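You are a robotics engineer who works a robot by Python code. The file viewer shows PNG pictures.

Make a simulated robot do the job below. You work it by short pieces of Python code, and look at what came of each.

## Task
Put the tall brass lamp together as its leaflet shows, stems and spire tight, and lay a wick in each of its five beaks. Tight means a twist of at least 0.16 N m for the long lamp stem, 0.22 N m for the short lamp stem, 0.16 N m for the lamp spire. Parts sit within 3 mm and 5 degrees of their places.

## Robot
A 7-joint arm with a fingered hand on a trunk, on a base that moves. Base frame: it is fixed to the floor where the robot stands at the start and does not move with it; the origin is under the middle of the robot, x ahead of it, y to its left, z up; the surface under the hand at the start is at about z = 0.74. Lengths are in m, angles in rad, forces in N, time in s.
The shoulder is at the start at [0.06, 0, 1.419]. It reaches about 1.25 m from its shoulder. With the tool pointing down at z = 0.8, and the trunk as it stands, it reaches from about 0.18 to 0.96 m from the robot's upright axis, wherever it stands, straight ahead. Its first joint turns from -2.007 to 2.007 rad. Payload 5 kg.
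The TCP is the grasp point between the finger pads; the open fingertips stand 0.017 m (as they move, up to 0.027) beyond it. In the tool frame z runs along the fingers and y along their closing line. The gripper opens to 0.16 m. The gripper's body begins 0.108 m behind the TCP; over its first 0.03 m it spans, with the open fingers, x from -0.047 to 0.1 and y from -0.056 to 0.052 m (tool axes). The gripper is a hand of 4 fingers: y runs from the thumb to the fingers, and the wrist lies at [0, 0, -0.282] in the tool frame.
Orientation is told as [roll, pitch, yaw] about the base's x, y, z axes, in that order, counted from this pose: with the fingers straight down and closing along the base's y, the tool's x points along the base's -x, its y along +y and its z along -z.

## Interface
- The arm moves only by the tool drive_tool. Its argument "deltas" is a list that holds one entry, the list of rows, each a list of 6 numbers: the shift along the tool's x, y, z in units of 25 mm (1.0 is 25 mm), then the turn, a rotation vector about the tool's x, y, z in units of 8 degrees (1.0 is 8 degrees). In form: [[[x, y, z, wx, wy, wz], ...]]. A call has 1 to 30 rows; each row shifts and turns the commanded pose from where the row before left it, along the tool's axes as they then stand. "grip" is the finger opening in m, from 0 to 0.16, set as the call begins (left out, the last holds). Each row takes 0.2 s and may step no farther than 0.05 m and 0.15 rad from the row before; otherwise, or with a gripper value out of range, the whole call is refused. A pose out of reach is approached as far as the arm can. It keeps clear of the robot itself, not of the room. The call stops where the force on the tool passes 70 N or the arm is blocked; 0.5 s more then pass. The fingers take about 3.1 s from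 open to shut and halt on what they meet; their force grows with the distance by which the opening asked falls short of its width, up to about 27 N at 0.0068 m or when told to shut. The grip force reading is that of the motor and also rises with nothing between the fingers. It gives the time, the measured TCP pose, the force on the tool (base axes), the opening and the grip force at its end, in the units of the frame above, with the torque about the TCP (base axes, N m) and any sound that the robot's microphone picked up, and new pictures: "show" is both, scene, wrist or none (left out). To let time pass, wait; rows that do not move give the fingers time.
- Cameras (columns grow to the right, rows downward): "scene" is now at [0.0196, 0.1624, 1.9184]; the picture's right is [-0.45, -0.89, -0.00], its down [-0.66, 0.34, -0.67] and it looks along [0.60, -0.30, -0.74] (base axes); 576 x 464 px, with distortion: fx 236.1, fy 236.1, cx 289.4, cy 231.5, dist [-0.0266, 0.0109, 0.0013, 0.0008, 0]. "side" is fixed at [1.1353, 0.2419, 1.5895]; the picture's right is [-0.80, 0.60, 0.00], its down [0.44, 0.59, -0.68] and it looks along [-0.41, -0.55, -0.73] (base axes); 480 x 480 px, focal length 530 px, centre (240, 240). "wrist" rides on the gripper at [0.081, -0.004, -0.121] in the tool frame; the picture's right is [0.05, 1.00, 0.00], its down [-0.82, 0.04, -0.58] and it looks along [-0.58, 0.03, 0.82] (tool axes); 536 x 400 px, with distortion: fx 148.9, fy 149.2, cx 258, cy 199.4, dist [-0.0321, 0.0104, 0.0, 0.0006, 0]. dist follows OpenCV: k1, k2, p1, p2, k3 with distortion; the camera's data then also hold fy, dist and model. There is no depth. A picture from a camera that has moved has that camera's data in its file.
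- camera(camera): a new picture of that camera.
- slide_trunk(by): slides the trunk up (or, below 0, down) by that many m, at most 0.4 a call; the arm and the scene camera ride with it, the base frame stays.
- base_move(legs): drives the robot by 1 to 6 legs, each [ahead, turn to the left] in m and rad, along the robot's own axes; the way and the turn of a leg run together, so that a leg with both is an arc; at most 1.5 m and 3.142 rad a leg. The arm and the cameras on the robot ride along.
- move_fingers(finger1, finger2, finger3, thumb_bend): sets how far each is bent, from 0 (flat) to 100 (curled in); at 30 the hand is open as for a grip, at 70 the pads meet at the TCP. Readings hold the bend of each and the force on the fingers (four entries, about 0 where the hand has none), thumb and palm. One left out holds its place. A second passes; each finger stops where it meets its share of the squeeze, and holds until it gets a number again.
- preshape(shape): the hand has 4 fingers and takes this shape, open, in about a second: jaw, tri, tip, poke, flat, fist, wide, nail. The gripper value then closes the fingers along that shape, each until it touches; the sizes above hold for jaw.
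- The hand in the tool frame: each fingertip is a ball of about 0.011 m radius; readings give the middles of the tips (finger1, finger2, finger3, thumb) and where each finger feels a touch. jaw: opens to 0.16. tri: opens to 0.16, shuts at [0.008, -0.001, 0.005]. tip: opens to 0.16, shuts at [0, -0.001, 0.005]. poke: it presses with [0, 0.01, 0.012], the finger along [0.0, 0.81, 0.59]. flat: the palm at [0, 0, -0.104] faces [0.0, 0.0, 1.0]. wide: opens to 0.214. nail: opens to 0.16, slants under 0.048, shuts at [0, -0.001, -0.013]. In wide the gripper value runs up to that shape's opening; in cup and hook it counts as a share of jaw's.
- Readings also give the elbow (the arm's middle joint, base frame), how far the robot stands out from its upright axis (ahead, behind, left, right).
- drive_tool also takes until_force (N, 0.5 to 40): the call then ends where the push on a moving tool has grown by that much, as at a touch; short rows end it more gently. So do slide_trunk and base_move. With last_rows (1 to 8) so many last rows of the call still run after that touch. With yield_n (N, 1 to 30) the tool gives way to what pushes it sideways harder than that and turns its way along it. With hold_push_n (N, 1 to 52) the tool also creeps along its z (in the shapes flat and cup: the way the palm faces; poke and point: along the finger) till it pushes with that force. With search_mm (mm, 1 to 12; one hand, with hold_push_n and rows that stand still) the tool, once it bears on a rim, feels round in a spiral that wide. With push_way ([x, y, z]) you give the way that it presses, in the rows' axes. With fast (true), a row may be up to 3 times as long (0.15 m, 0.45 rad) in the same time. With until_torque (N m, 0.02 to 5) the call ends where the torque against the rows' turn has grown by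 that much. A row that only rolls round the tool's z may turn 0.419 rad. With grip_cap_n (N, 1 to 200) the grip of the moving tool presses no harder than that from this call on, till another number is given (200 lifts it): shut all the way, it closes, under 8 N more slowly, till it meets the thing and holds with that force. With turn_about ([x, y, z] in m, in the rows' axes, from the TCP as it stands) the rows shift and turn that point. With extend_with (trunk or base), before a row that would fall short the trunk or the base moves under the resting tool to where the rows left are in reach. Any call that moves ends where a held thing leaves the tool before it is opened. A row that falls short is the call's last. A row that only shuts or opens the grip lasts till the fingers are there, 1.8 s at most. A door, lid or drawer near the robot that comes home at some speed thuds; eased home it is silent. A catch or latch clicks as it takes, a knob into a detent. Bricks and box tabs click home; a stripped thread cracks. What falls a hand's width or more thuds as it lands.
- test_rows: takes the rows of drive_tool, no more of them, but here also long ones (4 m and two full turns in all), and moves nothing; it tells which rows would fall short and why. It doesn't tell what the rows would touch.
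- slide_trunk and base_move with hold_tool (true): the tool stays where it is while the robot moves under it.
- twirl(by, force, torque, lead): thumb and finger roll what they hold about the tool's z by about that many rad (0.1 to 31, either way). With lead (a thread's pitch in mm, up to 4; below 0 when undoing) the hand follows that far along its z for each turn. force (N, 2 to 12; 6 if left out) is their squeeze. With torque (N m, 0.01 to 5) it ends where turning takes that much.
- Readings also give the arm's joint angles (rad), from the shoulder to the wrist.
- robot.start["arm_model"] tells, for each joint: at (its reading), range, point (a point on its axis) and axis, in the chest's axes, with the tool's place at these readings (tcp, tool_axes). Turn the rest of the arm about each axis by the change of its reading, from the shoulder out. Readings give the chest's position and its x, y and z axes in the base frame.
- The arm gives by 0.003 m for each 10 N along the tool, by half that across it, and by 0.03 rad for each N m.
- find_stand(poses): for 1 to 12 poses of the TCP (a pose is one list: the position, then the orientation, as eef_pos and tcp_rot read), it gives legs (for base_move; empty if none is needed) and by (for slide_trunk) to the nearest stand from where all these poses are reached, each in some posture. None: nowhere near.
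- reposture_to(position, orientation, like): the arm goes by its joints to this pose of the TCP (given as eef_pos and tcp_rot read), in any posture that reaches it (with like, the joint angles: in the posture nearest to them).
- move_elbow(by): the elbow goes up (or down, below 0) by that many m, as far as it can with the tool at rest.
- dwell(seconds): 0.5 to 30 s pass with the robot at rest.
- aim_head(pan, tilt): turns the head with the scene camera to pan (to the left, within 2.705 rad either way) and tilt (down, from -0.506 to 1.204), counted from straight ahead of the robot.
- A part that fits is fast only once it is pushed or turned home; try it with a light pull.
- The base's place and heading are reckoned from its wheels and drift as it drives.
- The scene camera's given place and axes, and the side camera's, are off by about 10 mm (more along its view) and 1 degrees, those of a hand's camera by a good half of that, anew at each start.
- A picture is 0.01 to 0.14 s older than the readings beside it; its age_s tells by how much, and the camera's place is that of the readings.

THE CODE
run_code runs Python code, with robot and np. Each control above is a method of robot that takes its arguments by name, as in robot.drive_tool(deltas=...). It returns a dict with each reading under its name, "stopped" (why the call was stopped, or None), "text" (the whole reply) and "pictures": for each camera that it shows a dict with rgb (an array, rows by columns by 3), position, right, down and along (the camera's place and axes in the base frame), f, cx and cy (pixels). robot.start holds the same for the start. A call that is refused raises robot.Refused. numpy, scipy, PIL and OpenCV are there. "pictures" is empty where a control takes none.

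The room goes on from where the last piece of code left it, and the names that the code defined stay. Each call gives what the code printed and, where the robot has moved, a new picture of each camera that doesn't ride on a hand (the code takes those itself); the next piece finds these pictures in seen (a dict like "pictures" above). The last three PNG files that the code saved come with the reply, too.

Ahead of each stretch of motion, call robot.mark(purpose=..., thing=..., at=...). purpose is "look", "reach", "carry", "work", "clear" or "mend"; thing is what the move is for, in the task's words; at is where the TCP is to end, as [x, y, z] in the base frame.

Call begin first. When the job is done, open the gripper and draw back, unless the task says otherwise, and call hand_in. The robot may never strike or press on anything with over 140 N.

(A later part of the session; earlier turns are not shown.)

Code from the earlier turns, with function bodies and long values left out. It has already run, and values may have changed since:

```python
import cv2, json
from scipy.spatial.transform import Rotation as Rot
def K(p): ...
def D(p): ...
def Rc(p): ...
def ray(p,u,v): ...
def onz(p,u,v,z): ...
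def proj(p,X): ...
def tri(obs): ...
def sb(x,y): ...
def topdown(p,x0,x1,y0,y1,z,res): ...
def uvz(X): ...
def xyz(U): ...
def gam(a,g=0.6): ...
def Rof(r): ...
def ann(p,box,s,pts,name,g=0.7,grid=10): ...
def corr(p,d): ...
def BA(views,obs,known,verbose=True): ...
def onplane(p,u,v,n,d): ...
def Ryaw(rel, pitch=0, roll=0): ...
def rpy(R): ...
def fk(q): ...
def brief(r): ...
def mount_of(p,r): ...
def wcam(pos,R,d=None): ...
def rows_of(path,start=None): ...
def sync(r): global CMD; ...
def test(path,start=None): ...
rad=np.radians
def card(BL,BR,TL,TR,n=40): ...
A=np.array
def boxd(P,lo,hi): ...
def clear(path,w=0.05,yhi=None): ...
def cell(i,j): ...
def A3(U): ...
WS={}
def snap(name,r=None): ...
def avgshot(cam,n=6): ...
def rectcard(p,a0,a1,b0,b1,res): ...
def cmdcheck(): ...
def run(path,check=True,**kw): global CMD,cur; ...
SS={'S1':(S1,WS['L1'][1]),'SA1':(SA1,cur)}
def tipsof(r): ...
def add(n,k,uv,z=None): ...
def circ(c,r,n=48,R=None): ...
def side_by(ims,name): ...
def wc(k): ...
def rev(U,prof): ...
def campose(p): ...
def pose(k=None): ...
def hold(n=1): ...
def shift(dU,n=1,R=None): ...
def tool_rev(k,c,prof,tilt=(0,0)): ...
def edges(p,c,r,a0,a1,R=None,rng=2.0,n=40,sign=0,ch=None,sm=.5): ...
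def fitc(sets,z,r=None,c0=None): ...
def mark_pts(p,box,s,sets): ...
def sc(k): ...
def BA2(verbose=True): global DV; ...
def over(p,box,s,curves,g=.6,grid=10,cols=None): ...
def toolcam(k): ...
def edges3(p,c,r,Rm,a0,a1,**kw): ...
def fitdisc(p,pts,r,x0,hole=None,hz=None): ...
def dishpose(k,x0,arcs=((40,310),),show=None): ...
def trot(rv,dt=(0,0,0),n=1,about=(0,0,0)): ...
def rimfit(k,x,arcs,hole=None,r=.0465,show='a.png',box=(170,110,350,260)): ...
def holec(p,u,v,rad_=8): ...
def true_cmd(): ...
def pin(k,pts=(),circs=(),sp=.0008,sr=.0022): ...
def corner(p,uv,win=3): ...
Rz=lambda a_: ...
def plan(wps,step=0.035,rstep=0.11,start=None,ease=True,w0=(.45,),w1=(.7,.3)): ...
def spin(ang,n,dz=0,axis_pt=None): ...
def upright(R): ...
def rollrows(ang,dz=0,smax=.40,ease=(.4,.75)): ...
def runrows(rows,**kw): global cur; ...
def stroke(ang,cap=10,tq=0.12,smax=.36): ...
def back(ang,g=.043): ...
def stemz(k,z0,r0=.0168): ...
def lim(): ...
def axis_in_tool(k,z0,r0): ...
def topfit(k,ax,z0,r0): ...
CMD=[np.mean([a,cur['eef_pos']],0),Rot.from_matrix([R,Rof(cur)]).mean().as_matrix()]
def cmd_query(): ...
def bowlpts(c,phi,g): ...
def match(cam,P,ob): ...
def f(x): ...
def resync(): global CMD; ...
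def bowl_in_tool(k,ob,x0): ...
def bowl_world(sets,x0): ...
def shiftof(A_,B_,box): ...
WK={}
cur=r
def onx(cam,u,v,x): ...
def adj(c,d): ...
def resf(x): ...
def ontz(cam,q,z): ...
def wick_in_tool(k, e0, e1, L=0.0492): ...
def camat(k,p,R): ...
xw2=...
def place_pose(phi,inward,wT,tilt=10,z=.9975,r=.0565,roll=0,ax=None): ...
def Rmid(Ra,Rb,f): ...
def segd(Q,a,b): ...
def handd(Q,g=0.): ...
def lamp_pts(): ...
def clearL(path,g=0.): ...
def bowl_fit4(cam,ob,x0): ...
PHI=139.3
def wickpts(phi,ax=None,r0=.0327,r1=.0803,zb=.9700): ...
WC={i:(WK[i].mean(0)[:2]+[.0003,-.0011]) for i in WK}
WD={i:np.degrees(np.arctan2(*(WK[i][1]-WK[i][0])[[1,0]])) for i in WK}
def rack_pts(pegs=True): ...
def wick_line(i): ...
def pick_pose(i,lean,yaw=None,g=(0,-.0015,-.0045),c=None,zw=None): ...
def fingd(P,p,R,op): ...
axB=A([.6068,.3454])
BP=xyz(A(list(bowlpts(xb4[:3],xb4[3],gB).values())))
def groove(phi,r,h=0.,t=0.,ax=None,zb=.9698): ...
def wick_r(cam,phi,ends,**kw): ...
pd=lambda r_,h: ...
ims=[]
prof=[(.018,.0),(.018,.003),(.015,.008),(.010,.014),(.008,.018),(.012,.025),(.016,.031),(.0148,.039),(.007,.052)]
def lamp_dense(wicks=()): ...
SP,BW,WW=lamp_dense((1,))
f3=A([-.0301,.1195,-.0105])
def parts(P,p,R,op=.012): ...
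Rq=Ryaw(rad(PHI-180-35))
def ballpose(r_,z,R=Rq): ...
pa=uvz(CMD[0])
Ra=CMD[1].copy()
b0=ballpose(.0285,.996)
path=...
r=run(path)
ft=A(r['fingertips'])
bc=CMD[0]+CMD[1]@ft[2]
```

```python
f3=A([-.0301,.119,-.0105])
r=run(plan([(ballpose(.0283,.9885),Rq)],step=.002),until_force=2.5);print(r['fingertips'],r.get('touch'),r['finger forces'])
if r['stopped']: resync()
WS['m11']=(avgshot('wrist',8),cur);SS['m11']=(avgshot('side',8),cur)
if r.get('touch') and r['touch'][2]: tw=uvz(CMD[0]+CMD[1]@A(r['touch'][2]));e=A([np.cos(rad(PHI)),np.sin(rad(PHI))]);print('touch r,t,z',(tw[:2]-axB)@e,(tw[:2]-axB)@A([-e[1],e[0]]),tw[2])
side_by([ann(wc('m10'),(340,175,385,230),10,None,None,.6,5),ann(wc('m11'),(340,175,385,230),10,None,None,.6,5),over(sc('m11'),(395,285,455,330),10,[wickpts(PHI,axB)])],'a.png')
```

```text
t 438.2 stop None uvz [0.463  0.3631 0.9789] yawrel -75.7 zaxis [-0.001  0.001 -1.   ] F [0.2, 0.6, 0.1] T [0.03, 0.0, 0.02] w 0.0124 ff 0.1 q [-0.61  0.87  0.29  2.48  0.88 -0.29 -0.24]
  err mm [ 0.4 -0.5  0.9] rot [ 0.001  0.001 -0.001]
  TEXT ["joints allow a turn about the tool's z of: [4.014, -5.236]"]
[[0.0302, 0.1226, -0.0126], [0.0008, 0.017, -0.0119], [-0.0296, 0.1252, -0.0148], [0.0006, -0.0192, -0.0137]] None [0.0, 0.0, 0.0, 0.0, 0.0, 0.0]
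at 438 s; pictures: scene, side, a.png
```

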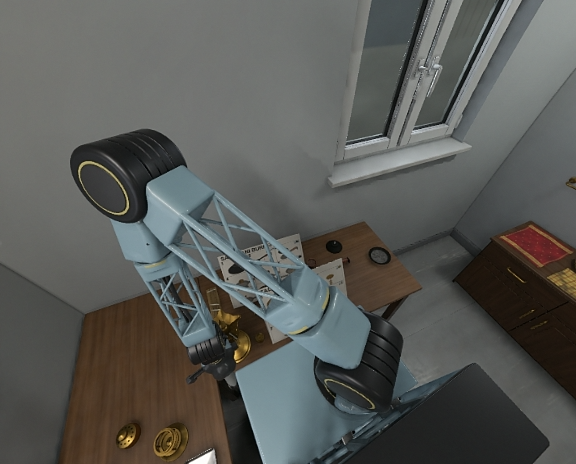

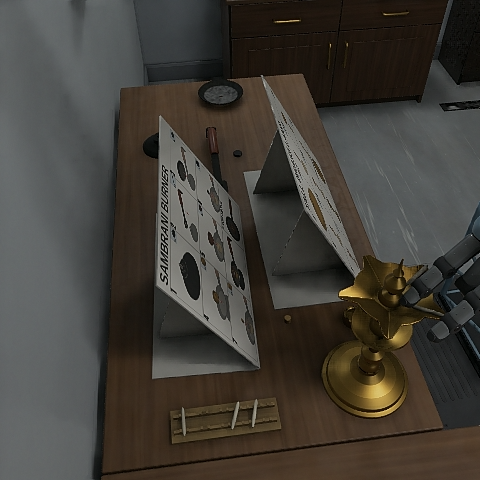

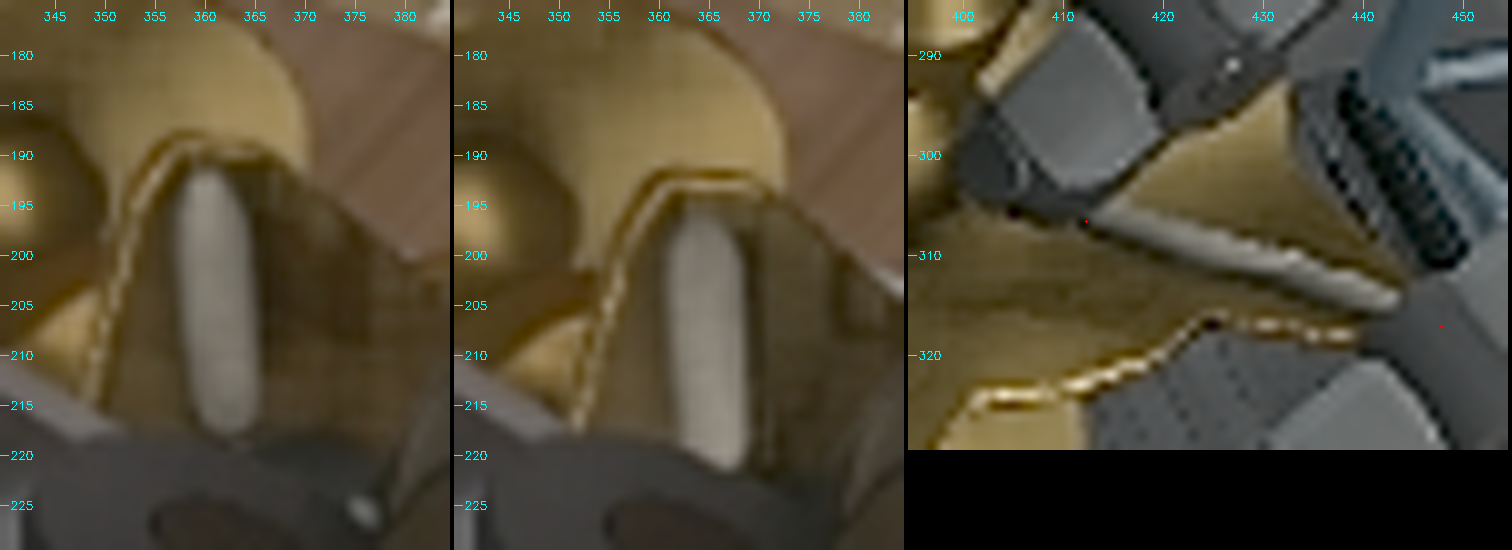

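```python
f3=A([-.0298,.1247,-.0144])
path=plan([(ballpose(.0283,.9925),Rq),(ballpose(.0283,.9885),Rq)],step=.002)
for p,R in path: print('spire',parts(SP,p,R),'bowl',parts(BW,p,R))
r=run(path,until_force=2.5);print(r['fingertips'],r.get('touch'),r['finger forces'])
if r['stopped']: resync()
WS['m12']=(avgshot('wrist',8),cur);SS['m12']=(avgshot('side',8),cur)
def rtz(pt,phi):
    tw=uvz(CMD[0]+CMD[1]@A(pt));e=A([np.cos(rad(phi)),np.sin(rad(phi))]);return (A([(tw[:2]-axB)@e,(tw[:2]-axB)@A([-e[1],e[0]]),tw[2]])*1000).round(1)
print('ball',rtz(r['fingertips'][2],PHI))
if r.get('touch') and r['touch'][2]: print('touch',rtz(r['touch'][2],PHI))
side_by([ann(wc('m12'),(345,175,390,230),10,None,None,.6,5),over(sc('m12'),(395,285,455,330),12,[wickpts(PHI,axB)])],'a.png')
```

```text
spire [ 61 135  57   4  82] bowl [28 95 16  3 94]
spire [ 62 137  57   4  83] bowl [30 96 15  4 95]
spire [ 63 138  58   5  85] bowl [31 98 14  4 95]
spire [ 64 139  58   5  86] bowl [32 99 13  4 95]
spire [ 64 139  57   4  86] bowl [31 99 12  3 93]
spire [ 64 139  57   3  86] bowl [30 99 12  2 92]
spire [ 64 139  57   3  86] bowl [29 99 12  1 91]
t 440.3 stop None uvz [0.4579 0.3624 0.9749] yawrel -75.8 zaxis [ 0.002  0.001 -1.   ] F [0.5, -0.5, 0.5] T [-0.01, -0.04, 0.01] w 0.0124 ff 0.0 q [-0.6   0.89  0.31  2.48  0.87 -0.32 -0.22]
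  err mm [0.8 0.5 0.8] rot [ 0.001 -0.002 -0.002]
  TEXT ["joints allow a turn about the tool's z of: [4.014, -5.236]"]
[[0.0302, 0.1226, -0.0126], [0.0008, 0.017, -0.0119], [-0.0301, 0.1266, -0.0154], [0.0006, -0.0192, -0.0137]] None [0.1, 0.0, 0.2, 0.0, 0.0, 0.1]
ball [ 27.   -1.4 989.5]
at 440 s; pictures: scene, side, a.png
```

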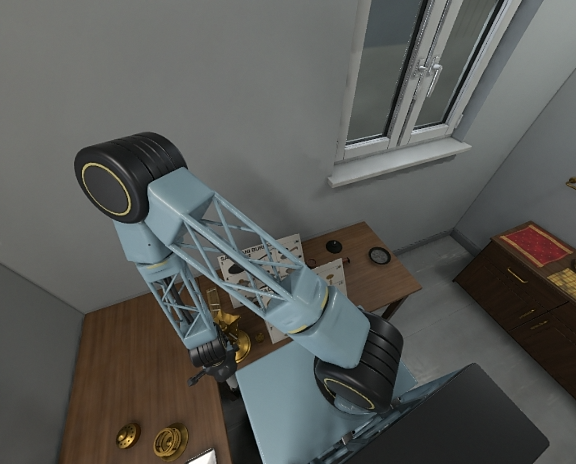

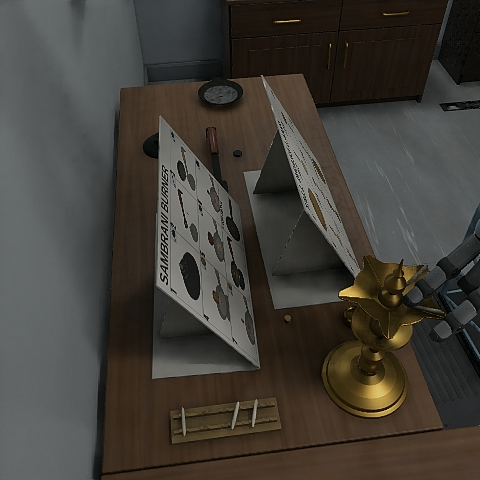

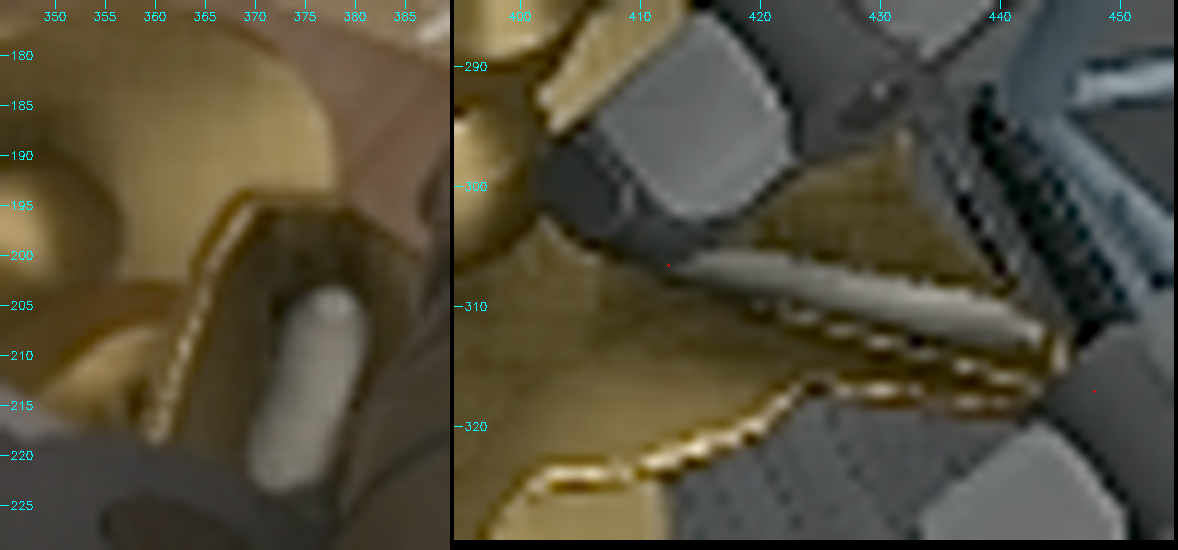

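```python
d=groove(PHI,.0338)-groove(PHI,.0283)+[0,0,-.0008]
robot.mark(purpose='mend',thing='wick',at=A3(uvz(CMD[0])+d))
r=run(shift(d,4));print(r['fingertips'],r.get('touch'),r['finger forces'])
WS['m13']=(avgshot('wrist',8),cur);SS['m13']=(avgshot('side',8),cur)
print('ball',rtz(r['fingertips'][2],PHI))
side_by([ann(wc('m13'),(345,175,390,230),10,None,None,.6,5),over(sc('m13'),(395,285,455,330),12,[wickpts(PHI,axB)])],'a.png')
```

```text
t 441.8 stop None uvz [0.4536 0.3641 0.9772] yawrel -76.0 zaxis [ 0.004  0.003 -1.   ] F [1.2, -2.7, 1.8] T [-0.16, -0.29, -0.17] w 0.0124 ff 0.0 q [-0.62  0.88  0.31  2.48  0.88 -0.32 -0.21]
  err mm [ 0.6 -1.4  2.5] rot [ 0.003 -0.004 -0.005]
  TEXT ['touch: [-, -, [-0.0275, 0.1231, -0.0057], -]', "joints allow a turn about the tool's z of: [4.014, -5.236]"]
[[0.0302, 0.1226, -0.0126], [0.0008, 0.017, -0.0119], [-0.03, 0.124, -0.015], [0.0006, -0.0192, -0.0137]] [None, None, [-0.0275, 0.1231, -0.0057], None] [0.0, 0.1, 2.8, 0.0, 0.0, 0.0]
ball [ 34.    0.7 989.7]
at 442 s; pictures: scene, side, a.png
```

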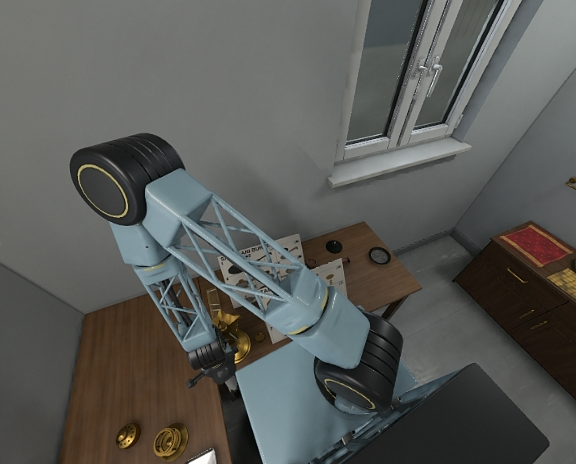

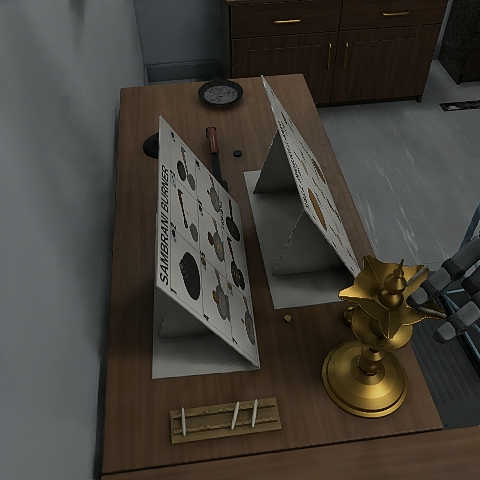

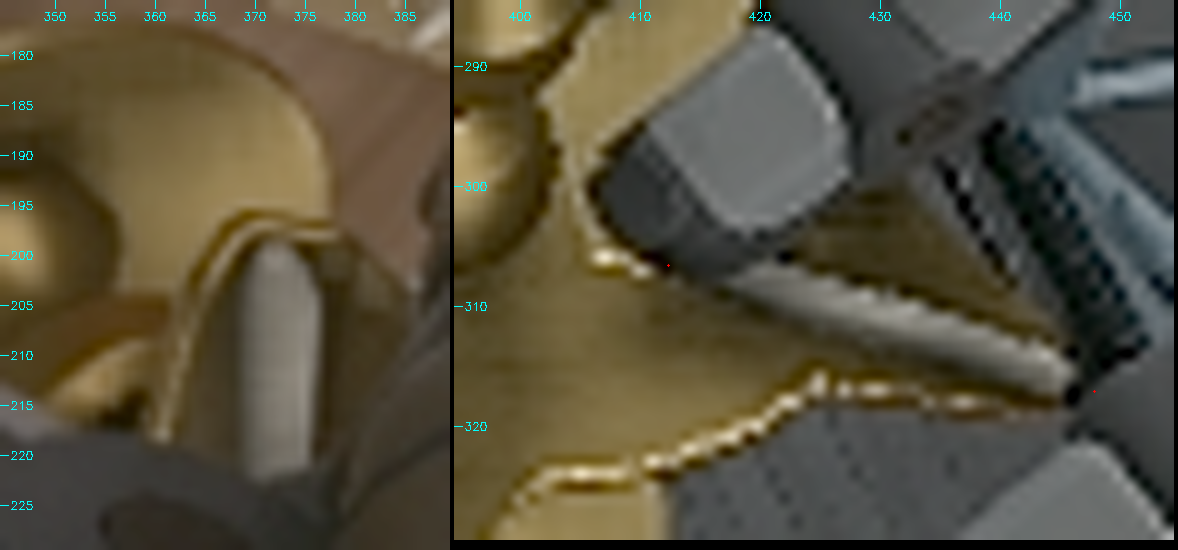

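```python
kw=dict(ax=xw2[:2],zb=xw2[2])
SS['m13']=(avgshot('side',16),cur);WS['m13']=(avgshot('wrist',12),cur)
cs=sc('m13')
mk=lambda ph,rs,h,**k: xyz(A([groove(ph,r_,h,**k) for r_ in rs]))
side_by([over(cs,(425,300,455,328),22,[mk(PHI,[.077],0,**kw),mk(PHI,A([.0756,.0781,.0809])+.0007,.0031,**kw)],grid=5),over(sc('m11'),(425,300,455,328),22,[mk(PHI,[.077],0,**kw),mk(PHI,A([.0756,.0781,.0809])+.0007,.0031,**kw)],grid=5)],'a.png')
side_by([over(cs,(398,255,436,292),18,[mk(PHI+72,[.077],0,**kw),mk(PHI+72,A([.033,.0756,.0781,.0809])+.0007,.0031,**kw)],grid=5),over(camat('m13',*CMD),(355,187,385,225),18,[mk(PHI,[.077],0),mk(PHI,A([.0756,.0781,.0809])+.0007,.0031)],grid=5)],'b.png')
```

```text
at 442 s; pictures: a.png, b.png
```

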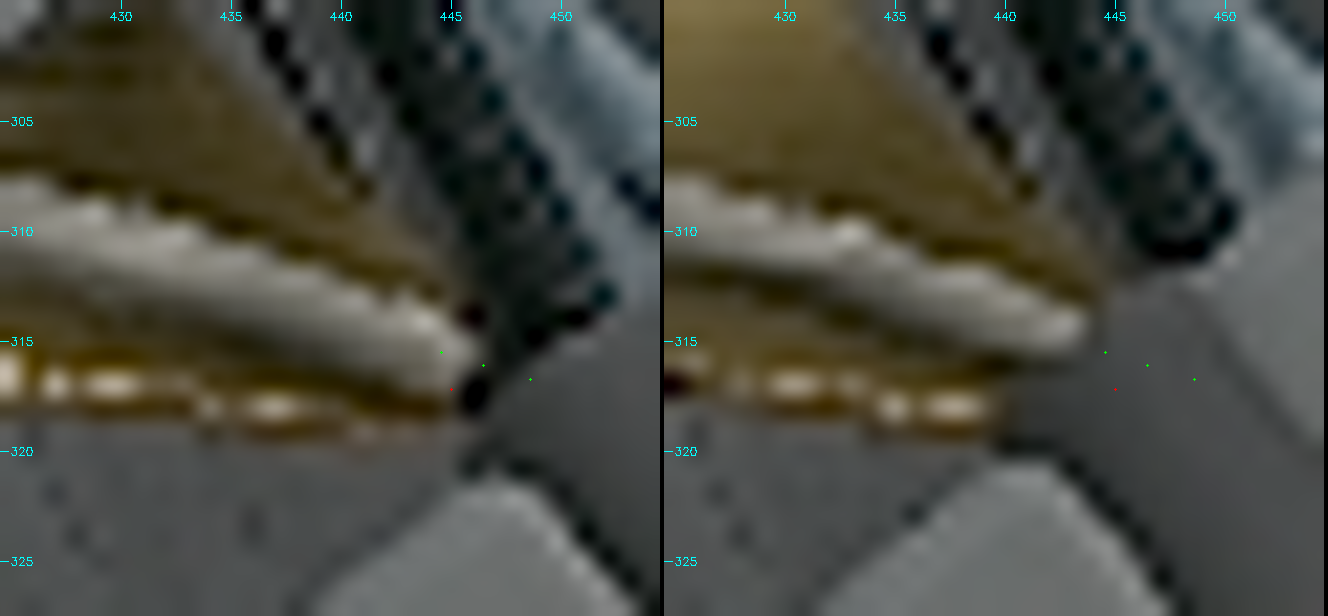

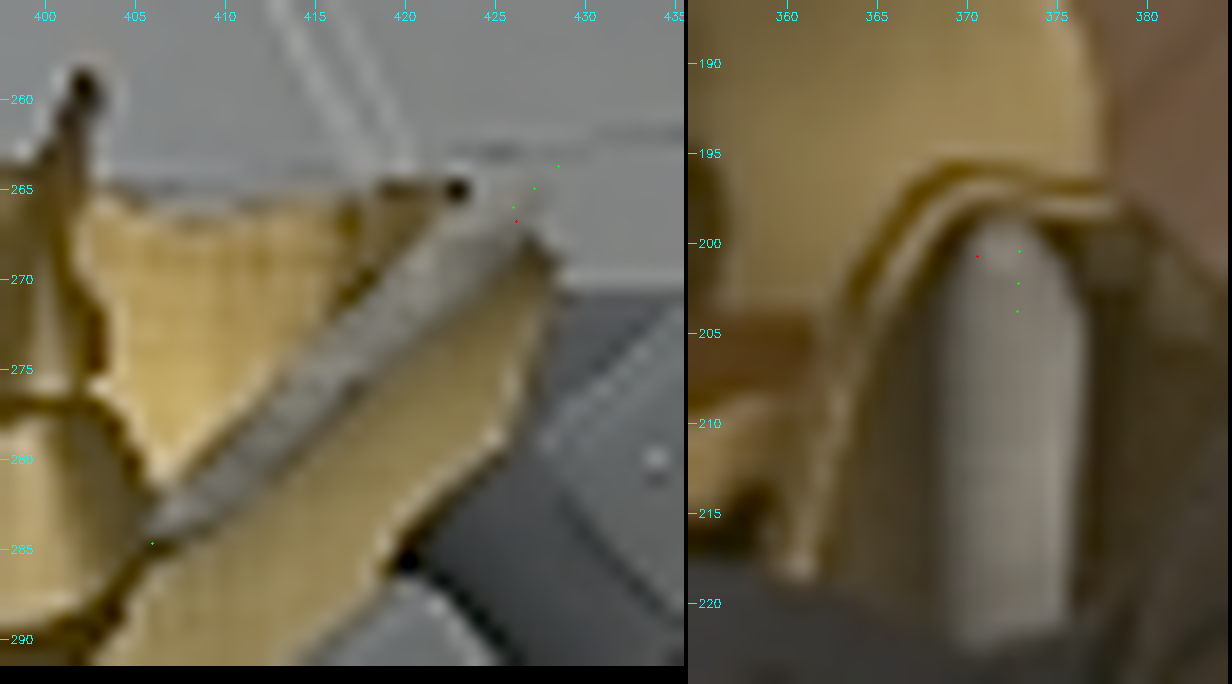

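```python
f3=A([-.030,.1255,-.015]);resync()
pa=uvz(CMD[0])
path=plan([(pa+[0,0,.0045],Rq),(ballpose(.0272,.9925),Rq),(ballpose(.0268,.9872),Rq),(ballpose(.0305,.9879),Rq)],step=.002,ease=False)
print(len(path))
for p,R in path[::2]: print('spire',parts(SP,p,R),'bowl',parts(BW,p,R))
robot.mark(purpose='mend',thing='wick',at=A3(uvz(path[-1][0])))
r=run(path);print(r['fingertips'],r.get('touch'),r['finger forces'])
WS['m14']=(avgshot('wrist',8),cur);SS['m14']=(avgshot('side',12),cur)
print('ball',rtz(r['fingertips'][2],PHI))
side_by([ann(wc('m14'),(345,175,390,230),10,None,None,.6,5),over(sc('m14'),(395,285,455,330),15,[mk(PHI,[.077],0,**kw),mk(PHI,A([.0756,.0781,.0809])+.0007,.0031,**kw)],grid=5)],'a.png')
```

```text
10
spire [ 69 143  62   9  89] bowl [ 33 103  15   3  95]
spire [ 68 143  61   9  89] bowl [ 34 102  15   5  97]
spire [ 64 140  57   5  87] bowl [32 99 13  5 95]
spire [ 63 139  56   2  86] bowl [30 98 11  2 91]
spire [ 64 140  58   3  86] bowl [ 29 100  11   0  90]
t 444.4 stop None uvz [0.4551 0.3629 0.9734] yawrel -75.7 zaxis [ 0.  0. -1.] F [0.3, -0.7, 1.4] T [-0.02, -0.09, -0.05] w 0.0124 ff 0.1 q [-0.61  0.89  0.31  2.48  0.87 -0.32 -0.22]
  err mm [ 0.5 -0.5  0.5] rot [ 0.     0.    -0.001]
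  TEXT ['touch: [-, -, [-0.0242, 0.1223, -0.0083], -]', "joints allow a turn about the tool's z of: [4.014, -5.236]"]
[[0.0302, 0.1226, -0.0126], [0.0008, 0.017, -0.0119], [-0.0296, 0.1246, -0.0155], [0.0006, -0.0192, -0.0137]] [None, None, [-0.0242, 0.1223, -0.0083], None] [0.1, 0.0, 1.1, 0.0, 0.0, 0.1]
ball [ 31.3   0.5 988.4]
at 445 s; pictures: scene, side, a.png
```

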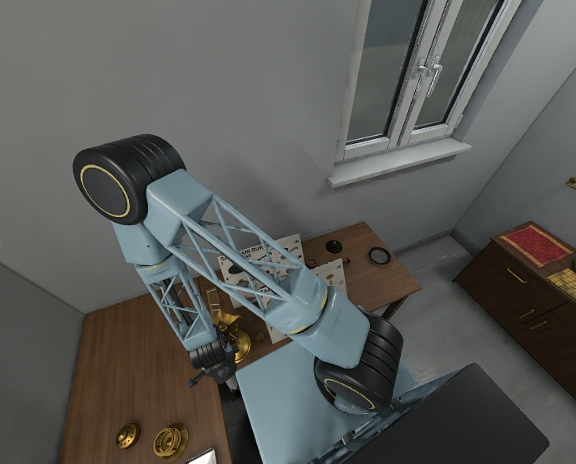

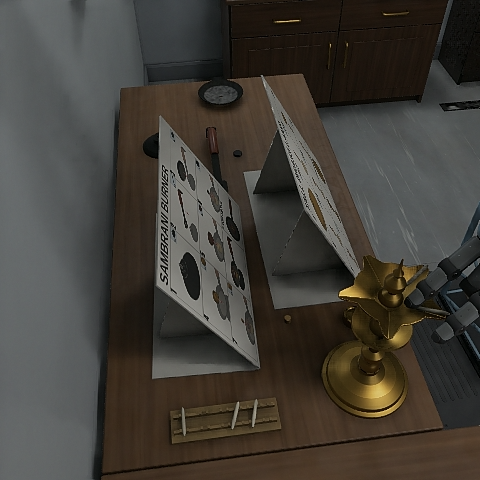

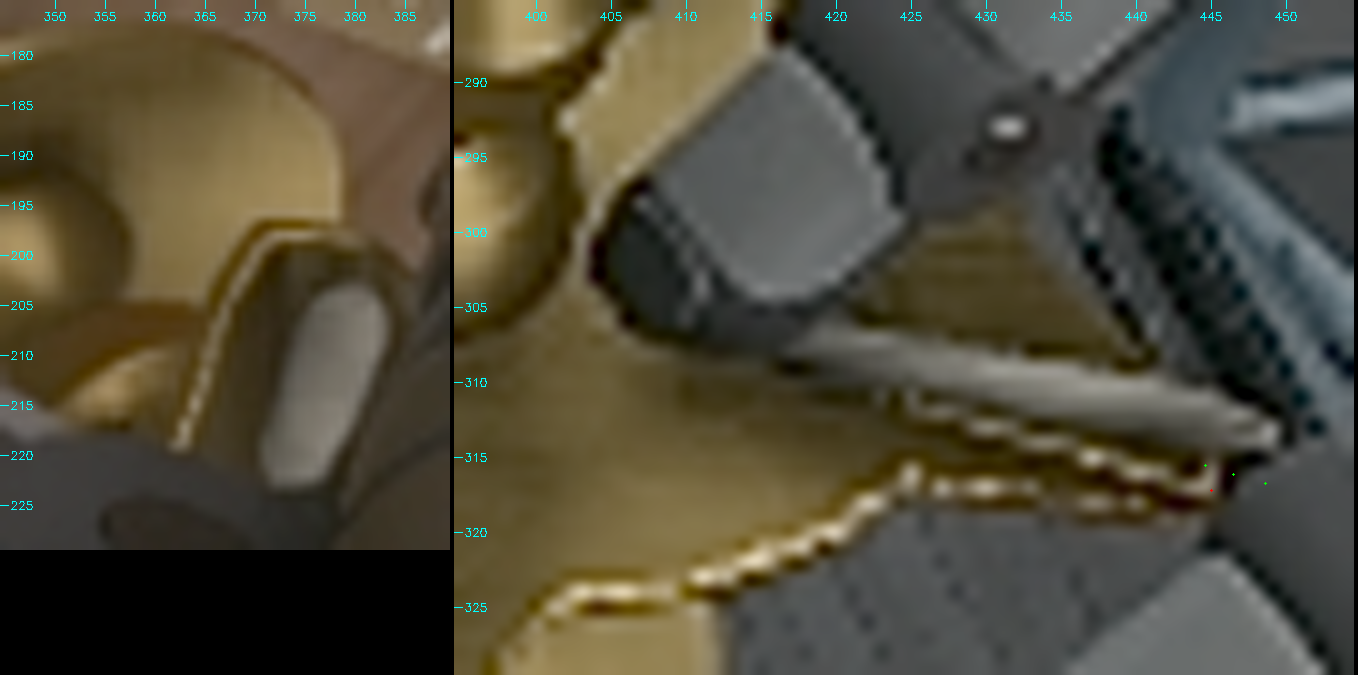

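```python
r=run(plan([(uvz(CMD[0])+[0,0,.016],Rq)],step=.004,w0=(.3,.5)));print(r['fingertips'],r.get('touch'),r['finger forces'])
WS['m15']=(avgshot('wrist',8),cur);SS['m15']=(avgshot('side',12),cur)
side_by([ann(wc('m15'),(340,175,385,230),10,None,None,.6,5),over(sc('m15'),(395,285,455,330),15,[mk(PHI,[.077],0,**kw),mk(PHI,A([.033,.0756,.0781,.0809])+.0007,.0031,**kw)],grid=5)],'a.png')
```

```text
t 446.7 stop None uvz [0.4549 0.3639 0.9904] yawrel -75.6 zaxis [-0.     0.002 -1.   ] F [-0.3, 0.2, -0.6] T [0.0, -0.01, 0.01] w 0.0124 ff 0.2 q [-0.63  0.84  0.29  2.5   0.9  -0.28 -0.23]
  err mm [0.2 0.5 1.5] rot [0.002 0.    0.001]
  TEXT ["joints allow a turn about the tool's z of: [3.84, -5.236]"]
[[0.0302, 0.1226, -0.0126], [0.0008, 0.017, -0.0119], [-0.0302, 0.123, -0.0148], [0.0006, -0.0192, -0.0137]] None [0.0, 0.0, 0.0, 0.0, 0.1, 0.0]
at 447 s; pictures: scene, side, a.png
```

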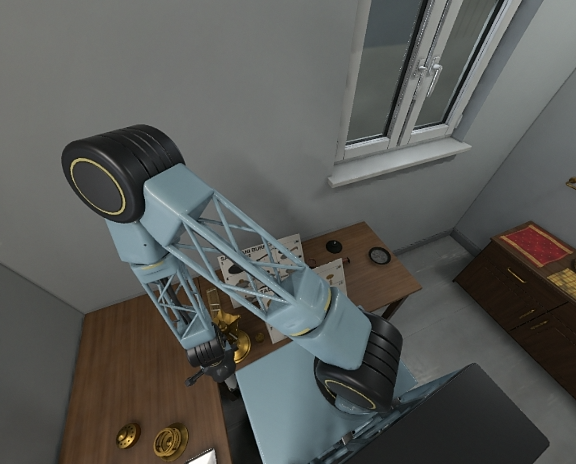

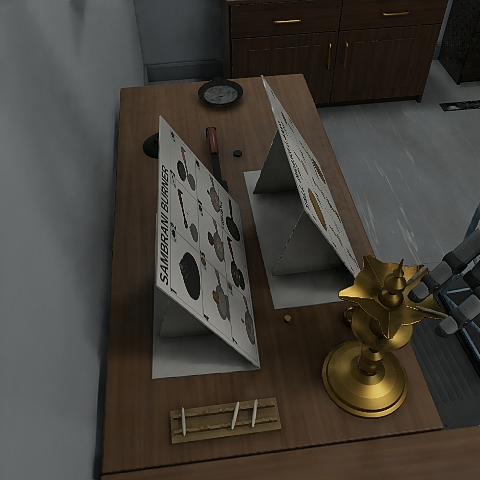

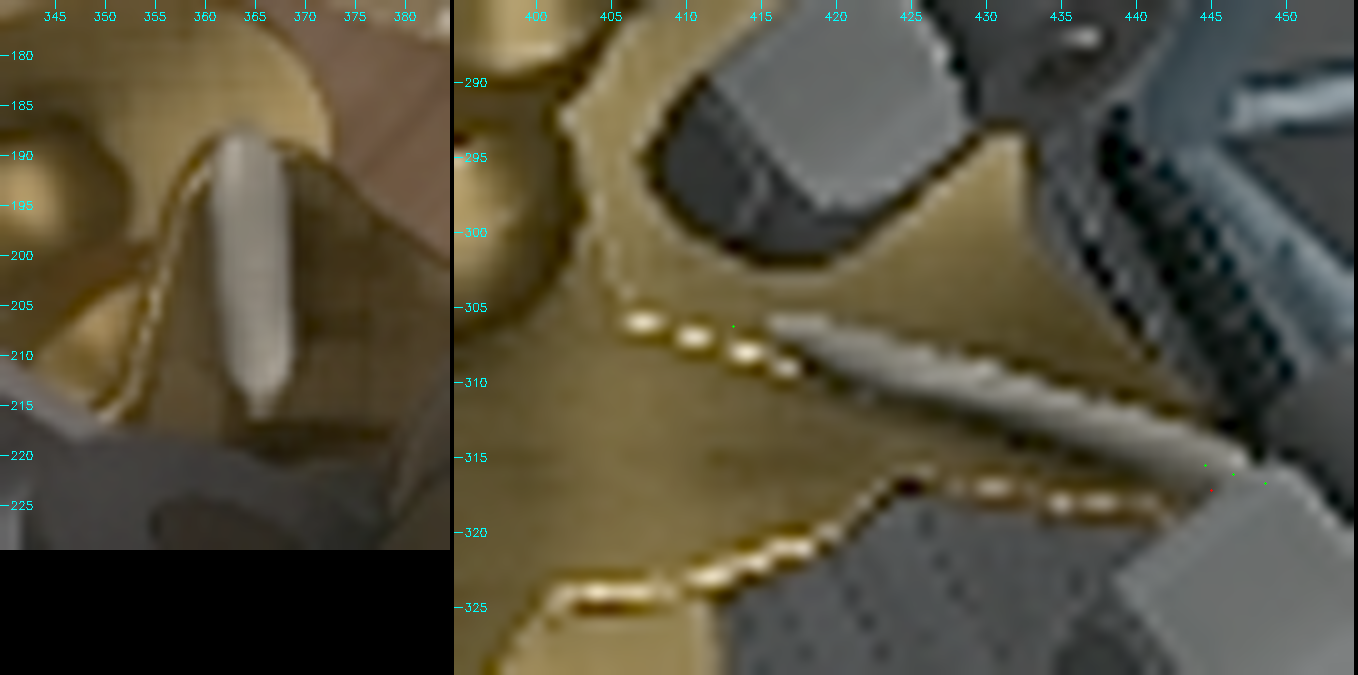

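```python
wick_r(sc('m15'),PHI,[(415.4,306.6)],**kw)
f1=A([.0302,.1230,-.0130])
Rt=Rq@Rot.from_rotvec([0,-rad(12),0]).as_matrix()
if (Rt@A([1,0,0]))[2]>0: Rt=Rq@Rot.from_rotvec([0,rad(12),0]).as_matrix()
def b1(r_,z=None,t=0):
    c=groove(PHI,r_,0,t);c[2]=.9945 if z is None else z;return c-uvz(Rt@f1)
print('now',rtz(f1,PHI))
path=plan([(b1(.097,1.001,-.018),Rmid(Rq,Rt,.7)),(b1(.0985,.9955,-.002),Rt),(b1(.0955,.9945),Rt)],step=.008,rstep=.05,w1=(.6,))
st=path[-1];path+=plan([(b1(.0915,.9938),Rt)],step=.0014,start=st,ease=False)
SP,BW,WW=lamp_dense((0,1));WW=np.vstack([WW,[groove(PHI,.0845,.0031)]])
f3=A([-.030,.124,-.0145])
for p,R in path: print('spire',parts(SP,p,R),'bowl',parts(BW,p,R),'wick',parts(WW,p,R))
print(robot.test_rows(deltas=[rows_of(path)])['text'])
```

```text
ends r mm [36.1] off px [0.3] centre 36.1
now [  81.2  -32.5 1001.9]
spire [ 74 147  63   8  95] bowl [ 44 105  18  13 110] wick [ 44 107  20  13 107]
spire [ 82 154  66  14 104] bowl [ 51 112  17  13 117] wick [ 50 114  18  16 115]
spire [ 89 160  70  20 112] bowl [ 56 118  16  13 122] wick [ 55 120  15  19 119]
spire [ 95 167  73  26 119] bowl [ 61 124  16  13 125] wick [ 60 125  13  21 122]
spire [ 99 172  74  30 125] bowl [ 64 128  15  11 126] wick [ 63 129   9  24 123]
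spire [101 176  72  32 129] bowl [ 66 130  13   9 125] wick [ 65 131   5  27 123]
spire [ 99 175  69  31 128] bowl [ 65 128  10   8 124] wick [ 65 128   2  29 121]
spire [ 97 174  67  30 127] bowl [ 64 126   9   7 123] wick [ 64 127   0  29 120]
spire [ 96 173  66  29 126] bowl [ 64 125   7   7 122] wick [ 64 126  -1  29 119]
spire [ 95 172  65  28 125] bowl [ 63 124   6   7 121] wick [ 63 125  -3  28 118]
every row is in reach
fingertips at the last pose, as now bent (base frame): [[0.667, 0.087, 0.994], [0.557, 0.086, 0.999], [0.652, 0.03, 1.007], [0.523, 0.096, 1.001]]
at 447 s; pictures: scene, side
```

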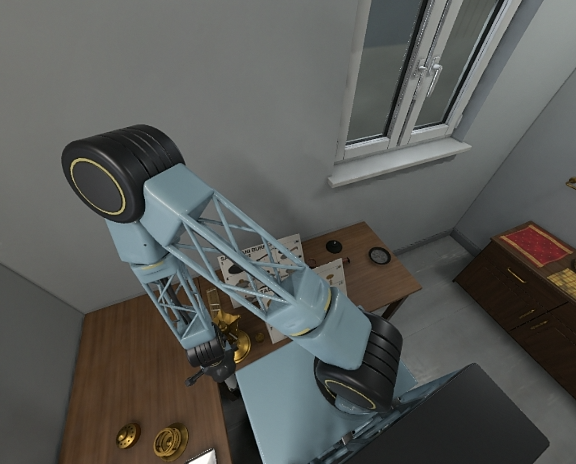

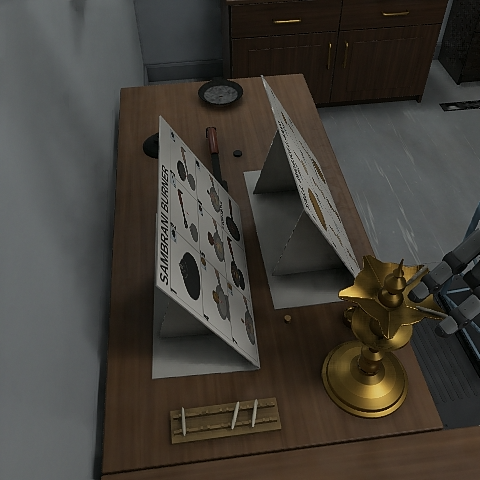

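```python
robot.mark(purpose='mend',thing='wick',at=A3(uvz(path[-1][0])))
r=run(path);print(r['fingertips'],r.get('touch'),r['finger forces'])
SS['m16']=(avgshot('side',12),cur);WS['m16']=(avgshot('wrist',8),cur)
side_by([over(sc('m16'),(395,285,465,335),15,[mk(PHI,[.077],0,**kw),mk(PHI,A([.033,.0756,.0781,.0809])+.0007,.0031,**kw)],grid=5),ann(wc('m16'),(350,160,410,235),8,None,None,.6,5)],'a.png')
```

```text
t 449.2 stop None uvz [0.4278 0.3441 0.9874] yawrel -75.6 zaxis [ 0.052 -0.201 -0.978] F [-0.1, 0.4, 0.6] T [0.01, 0.01, -0.01] w 0.0124 ff 0.0 q [-1.31  0.85 -0.24  2.46  1.36  0.06 -0.41]
  err mm [1.6 0.7 0. ] rot [ 0.001 -0.001  0.001]
  TEXT ["joints allow a turn about the tool's z of: [3.491, -6.283]"]
[[0.0302, 0.1226, -0.0126], [0.0008, 0.017, -0.0119], [-0.0302, 0.123, -0.0148], [0.0006, -0.0192, -0.0137]] None [0.0, 0.0, 0.0, 0.1, 0.0, 0.0]
at 449 s; pictures: scene, side, a.png
```

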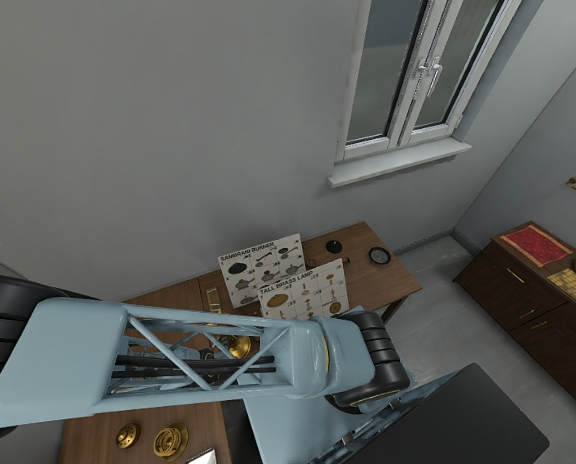

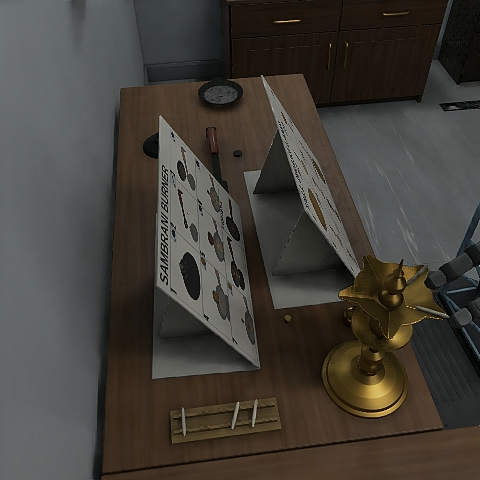

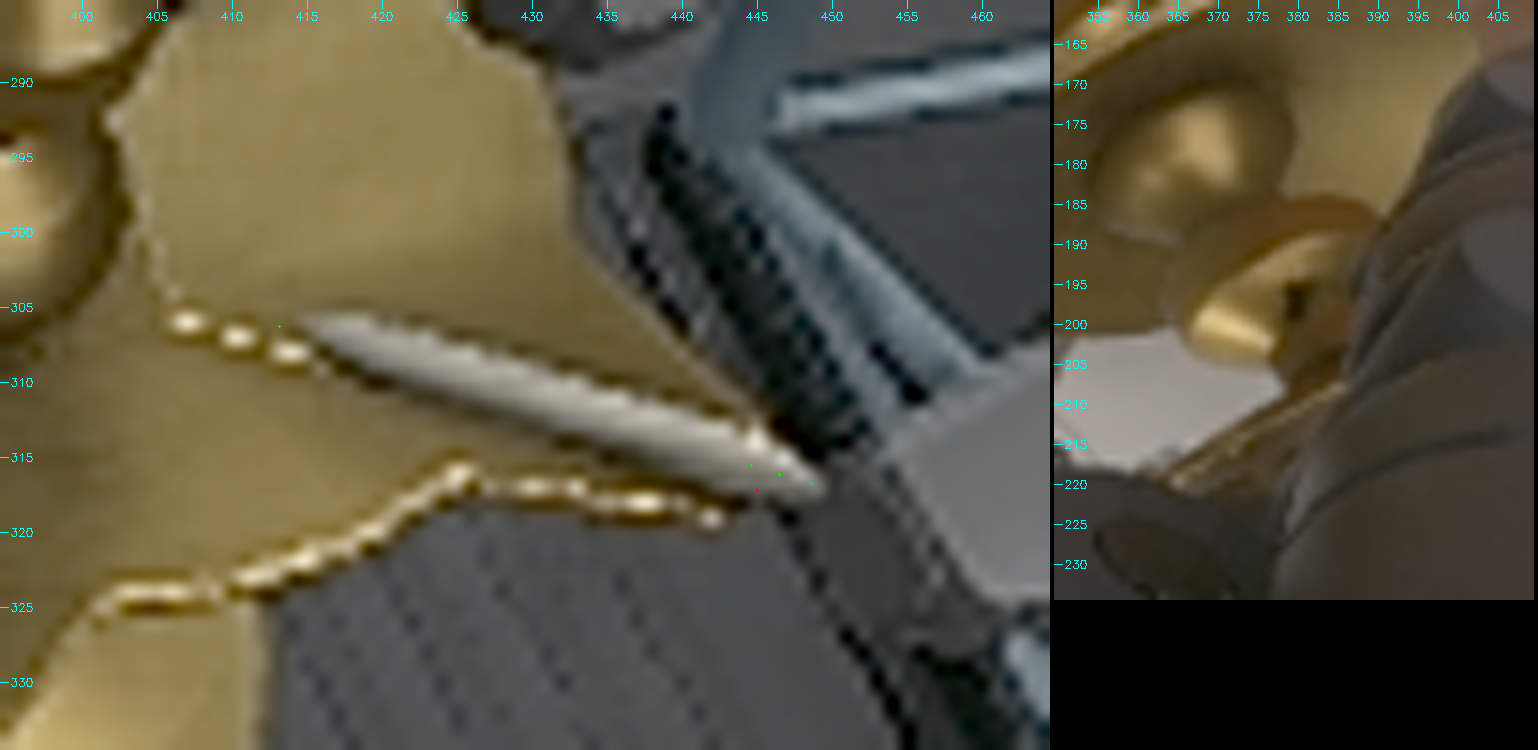

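```python
wick_r(sc('m16'),PHI,[(414.6,306.3),(449.6,317.2)],**kw)
def bright_axis(p,box):
    x0,y0,x1,y1=box;im=p['rgb'][y0:y1,x0:x1].astype(float);w=im[...,2]/im[...,2].max();w=np.clip(w-.45,0,None)
    yy,xx=np.mgrid[y0:y1,x0:x1];c=A([(xx*w).sum(),(yy*w).sum()])/w.sum();X=np.c_[xx.ravel()-c[0],yy.ravel()-c[1]];ev_=np.linalg.eigh((X*w.ravel()[:,None]).T@X)[1][:,1];ev_*=np.sign(ev_[1])
    P=[uvz(onz(p,*(c+s_*10*ev_),.76)) for s_ in (-1,1)];d=P[1]-P[0];return (P[0]+P[1])[:2]/2,np.degrees(np.arctan2(d[1],d[0]))
for i,box in {1:(177,402,190,439),3:(227,397,243,432),4:(247,394,262,430)}.items():
    a0,d0=bright_axis(sc('k10'),box);a1,d1=bright_axis(sc('m16'),box);print(i,((a1-a0)*1000).round(1),round(d1-d0,1))
    WC[i]=WK[i].mean(0)[:2]+[.0003,-.0011]+(a1-a0);WD[i]=np.degrees(np.arctan2(*(WK[i][1]-WK[i][0])[[1,0]]))+d1-d0
print(WC,WD)
pk,Rk=pick_pose(1,2,g=(0,-.0015,-.005),zw=.7595)
pa=uvz(CMD[0]);Ra=CMD[1].copy();e=groove(PHI,.08)-groove(PHI,.079);e/=np.linalg.norm(e)
pre=shift(-e*.0015,2);pre+=[pre[-1]]
path=pre+plan([(pa+e*.006+[0,0,.012],Ra),(pa+[.005,.03,.07],Rmid(Ra,Rk,.3)),([.53,.415,1.105],Rmid(Ra,Rk,.7)),([.69,.42,1.09],Rk),([.85,.40,.97],Rk),([pk[0]-.004,pk[1],.82],Rk),(pk+[0,0,.015],Rk),(pk,Rk)],step=.042,rstep=.11,start=pre[-1],w0=(.25,.6),w1=(.7,.45,.25,.12))
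print(len(path));clear(path,.01,yhi=.135);clearL(path,.012);print(robot.test_rows(deltas=[rows_of(path)])['text'])
print(fingd(rack_pts(),pk,Rk,.01),[parts(WW,p,R).min() for p,R in path[:10]])
```

```text
ends r mm [34.9 82.2] off px [0.4 0.2] centre 58.5
1 [0.8 1. ] 0.0
3 [-0.4  0. ] 0.3
4 [0.3 1.8] 0.3
{1: array([0.9267, 0.3885]), 2: array([0.9071, 0.3882]), 3: array([0.8411, 0.3886]), 4: array([0.8097, 0.391 ]), 5: array([0.7796, 0.3889])} {1: np.float64(90.2751247760049), 2: np.float64(84.10071921963474), 3: np.float64(70.94385701943607), 4: np.float64(74.63639739195797), 5: np.float64(89.76038628296078)}
26
leaflet mm [187 186 186 193 205 221 228 230 228 224 220 188 154 121  90  71  64  59  54  44  40  38  37  37  37  37] wall min 12
lamp mm [ -3  -4  -4   4  26  42  46  45  53  73  75  75  83  93  99  95  92  99 118 143 167 176 183 176 173 171]
every row is in reach
fingertips at the last pose, as now bent (base frame): [[1.121, -0.155, 0.772], [1.014, -0.129, 0.767], [1.091, -0.207, 0.773], [0.982, -0.111, 0.768]]
[ 2.9442  1.2381 74.2808] [np.int64(-3), np.int64(-4), np.int64(-4), np.int64(5), np.int64(27), np.int64(66), np.int64(101), np.int64(112), np.int64(114), np.int64(113)]
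at 449 s; pictures: scene, side
```

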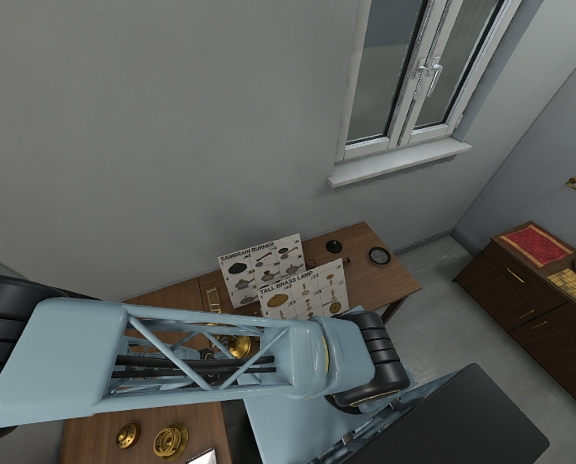

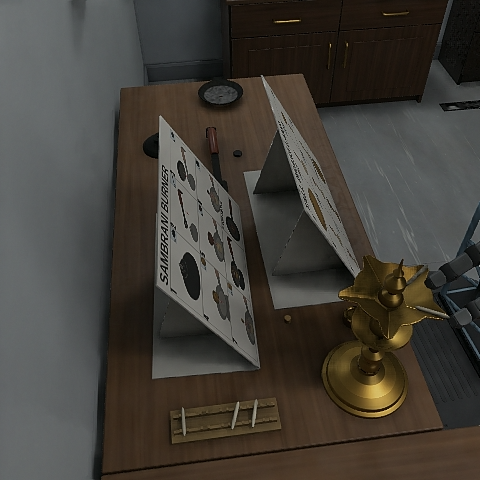

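```python
robot.mark(purpose='mend',thing='wick',at=A3(uvz(pre[-1][0])))
r=run(pre[:2])
WC[1][1]=.3888
pk,Rk=pick_pose(1,2,g=(0,-.0015,-.005),zw=.7595)
path=plan([(pa+e*.006+[0,0,.012],Ra),(pa+[.005,.03,.07],Rmid(Ra,Rk,.3)),([.53,.415,1.105],Rmid(Ra,Rk,.7)),([.69,.42,1.09],Rk),([.85,.40,.97],Rk),([pk[0]-.004,pk[1],.82],Rk),(pk+[0,0,.015],Rk),(pk,Rk)],step=.04,rstep=.11,w0=(.25,.6),w1=(.7,.45,.25,.12,.05))
print(len(path))
robot.mark(purpose='reach',thing='wick',at=A3(pk))
r=run(path);print(r['fingertips'],r.get('touch'),r['finger forces'])
WS['n1']=(avgshot('wrist',10),cur);SS['n1']=(avgshot('side',12),cur)
side_by([ann(wc('k5'),(240,165,280,222),12,None,None,.45,5),ann(wc('n1'),(240,165,280,222),12,None,None,.45,5)],'a.png')
side_by([over(sc('n1'),(395,255,460,330),11,[mk(PHI,A([.033,.0809])+.0007,.0031,**kw),mk(PHI+72,A([.033,.0809])+.0007,.0031,**kw)],grid=5)],'b.png')
```

```text
t 449.7 stop None uvz [0.4274 0.3427 0.9866] yawrel -75.6 zaxis [ 0.052 -0.201 -0.978] F [-1.0, 0.5, 0.4] T [0.01, -0.02, 0.01] w 0.0124 ff 0.0 q [-1.3   0.85 -0.24  2.46  1.36  0.06 -0.41]
  err mm [ 0.   0.2 -0.4] rot [ 0.001 -0.001  0.001]
  TEXT ["joints allow a turn about the tool's z of: [4.887, -6.283]"]
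25
t 455.0 stop None uvz [0.9282 0.3901 0.7563] yawrel -89.4 zaxis [ 0.034 -0.005 -0.999] F [-0.1, -1.2, -0.1] T [0.01, 0.0, 0.0] w 0.0124 ff 0.0 q [-0.74  1.58 -0.58  1.22  1.12  0.63 -0.2 ]
  err mm [-0.2  1.3  1.7] rot [-0.005  0.001  0.005]
  TEXT ["joints allow a turn about the tool's z of: [3.316, -4.014]"]
[[0.0302, 0.1226, -0.0126], [0.0008, 0.017, -0.0119], [-0.0302, 0.123, -0.0148], [0.0006, -0.0192, -0.0137]] None [0.0, 0.0, 0.1, 0.1, 0.0, 0.0]
at 455 s; pictures: scene, side, a.png, b.png
```

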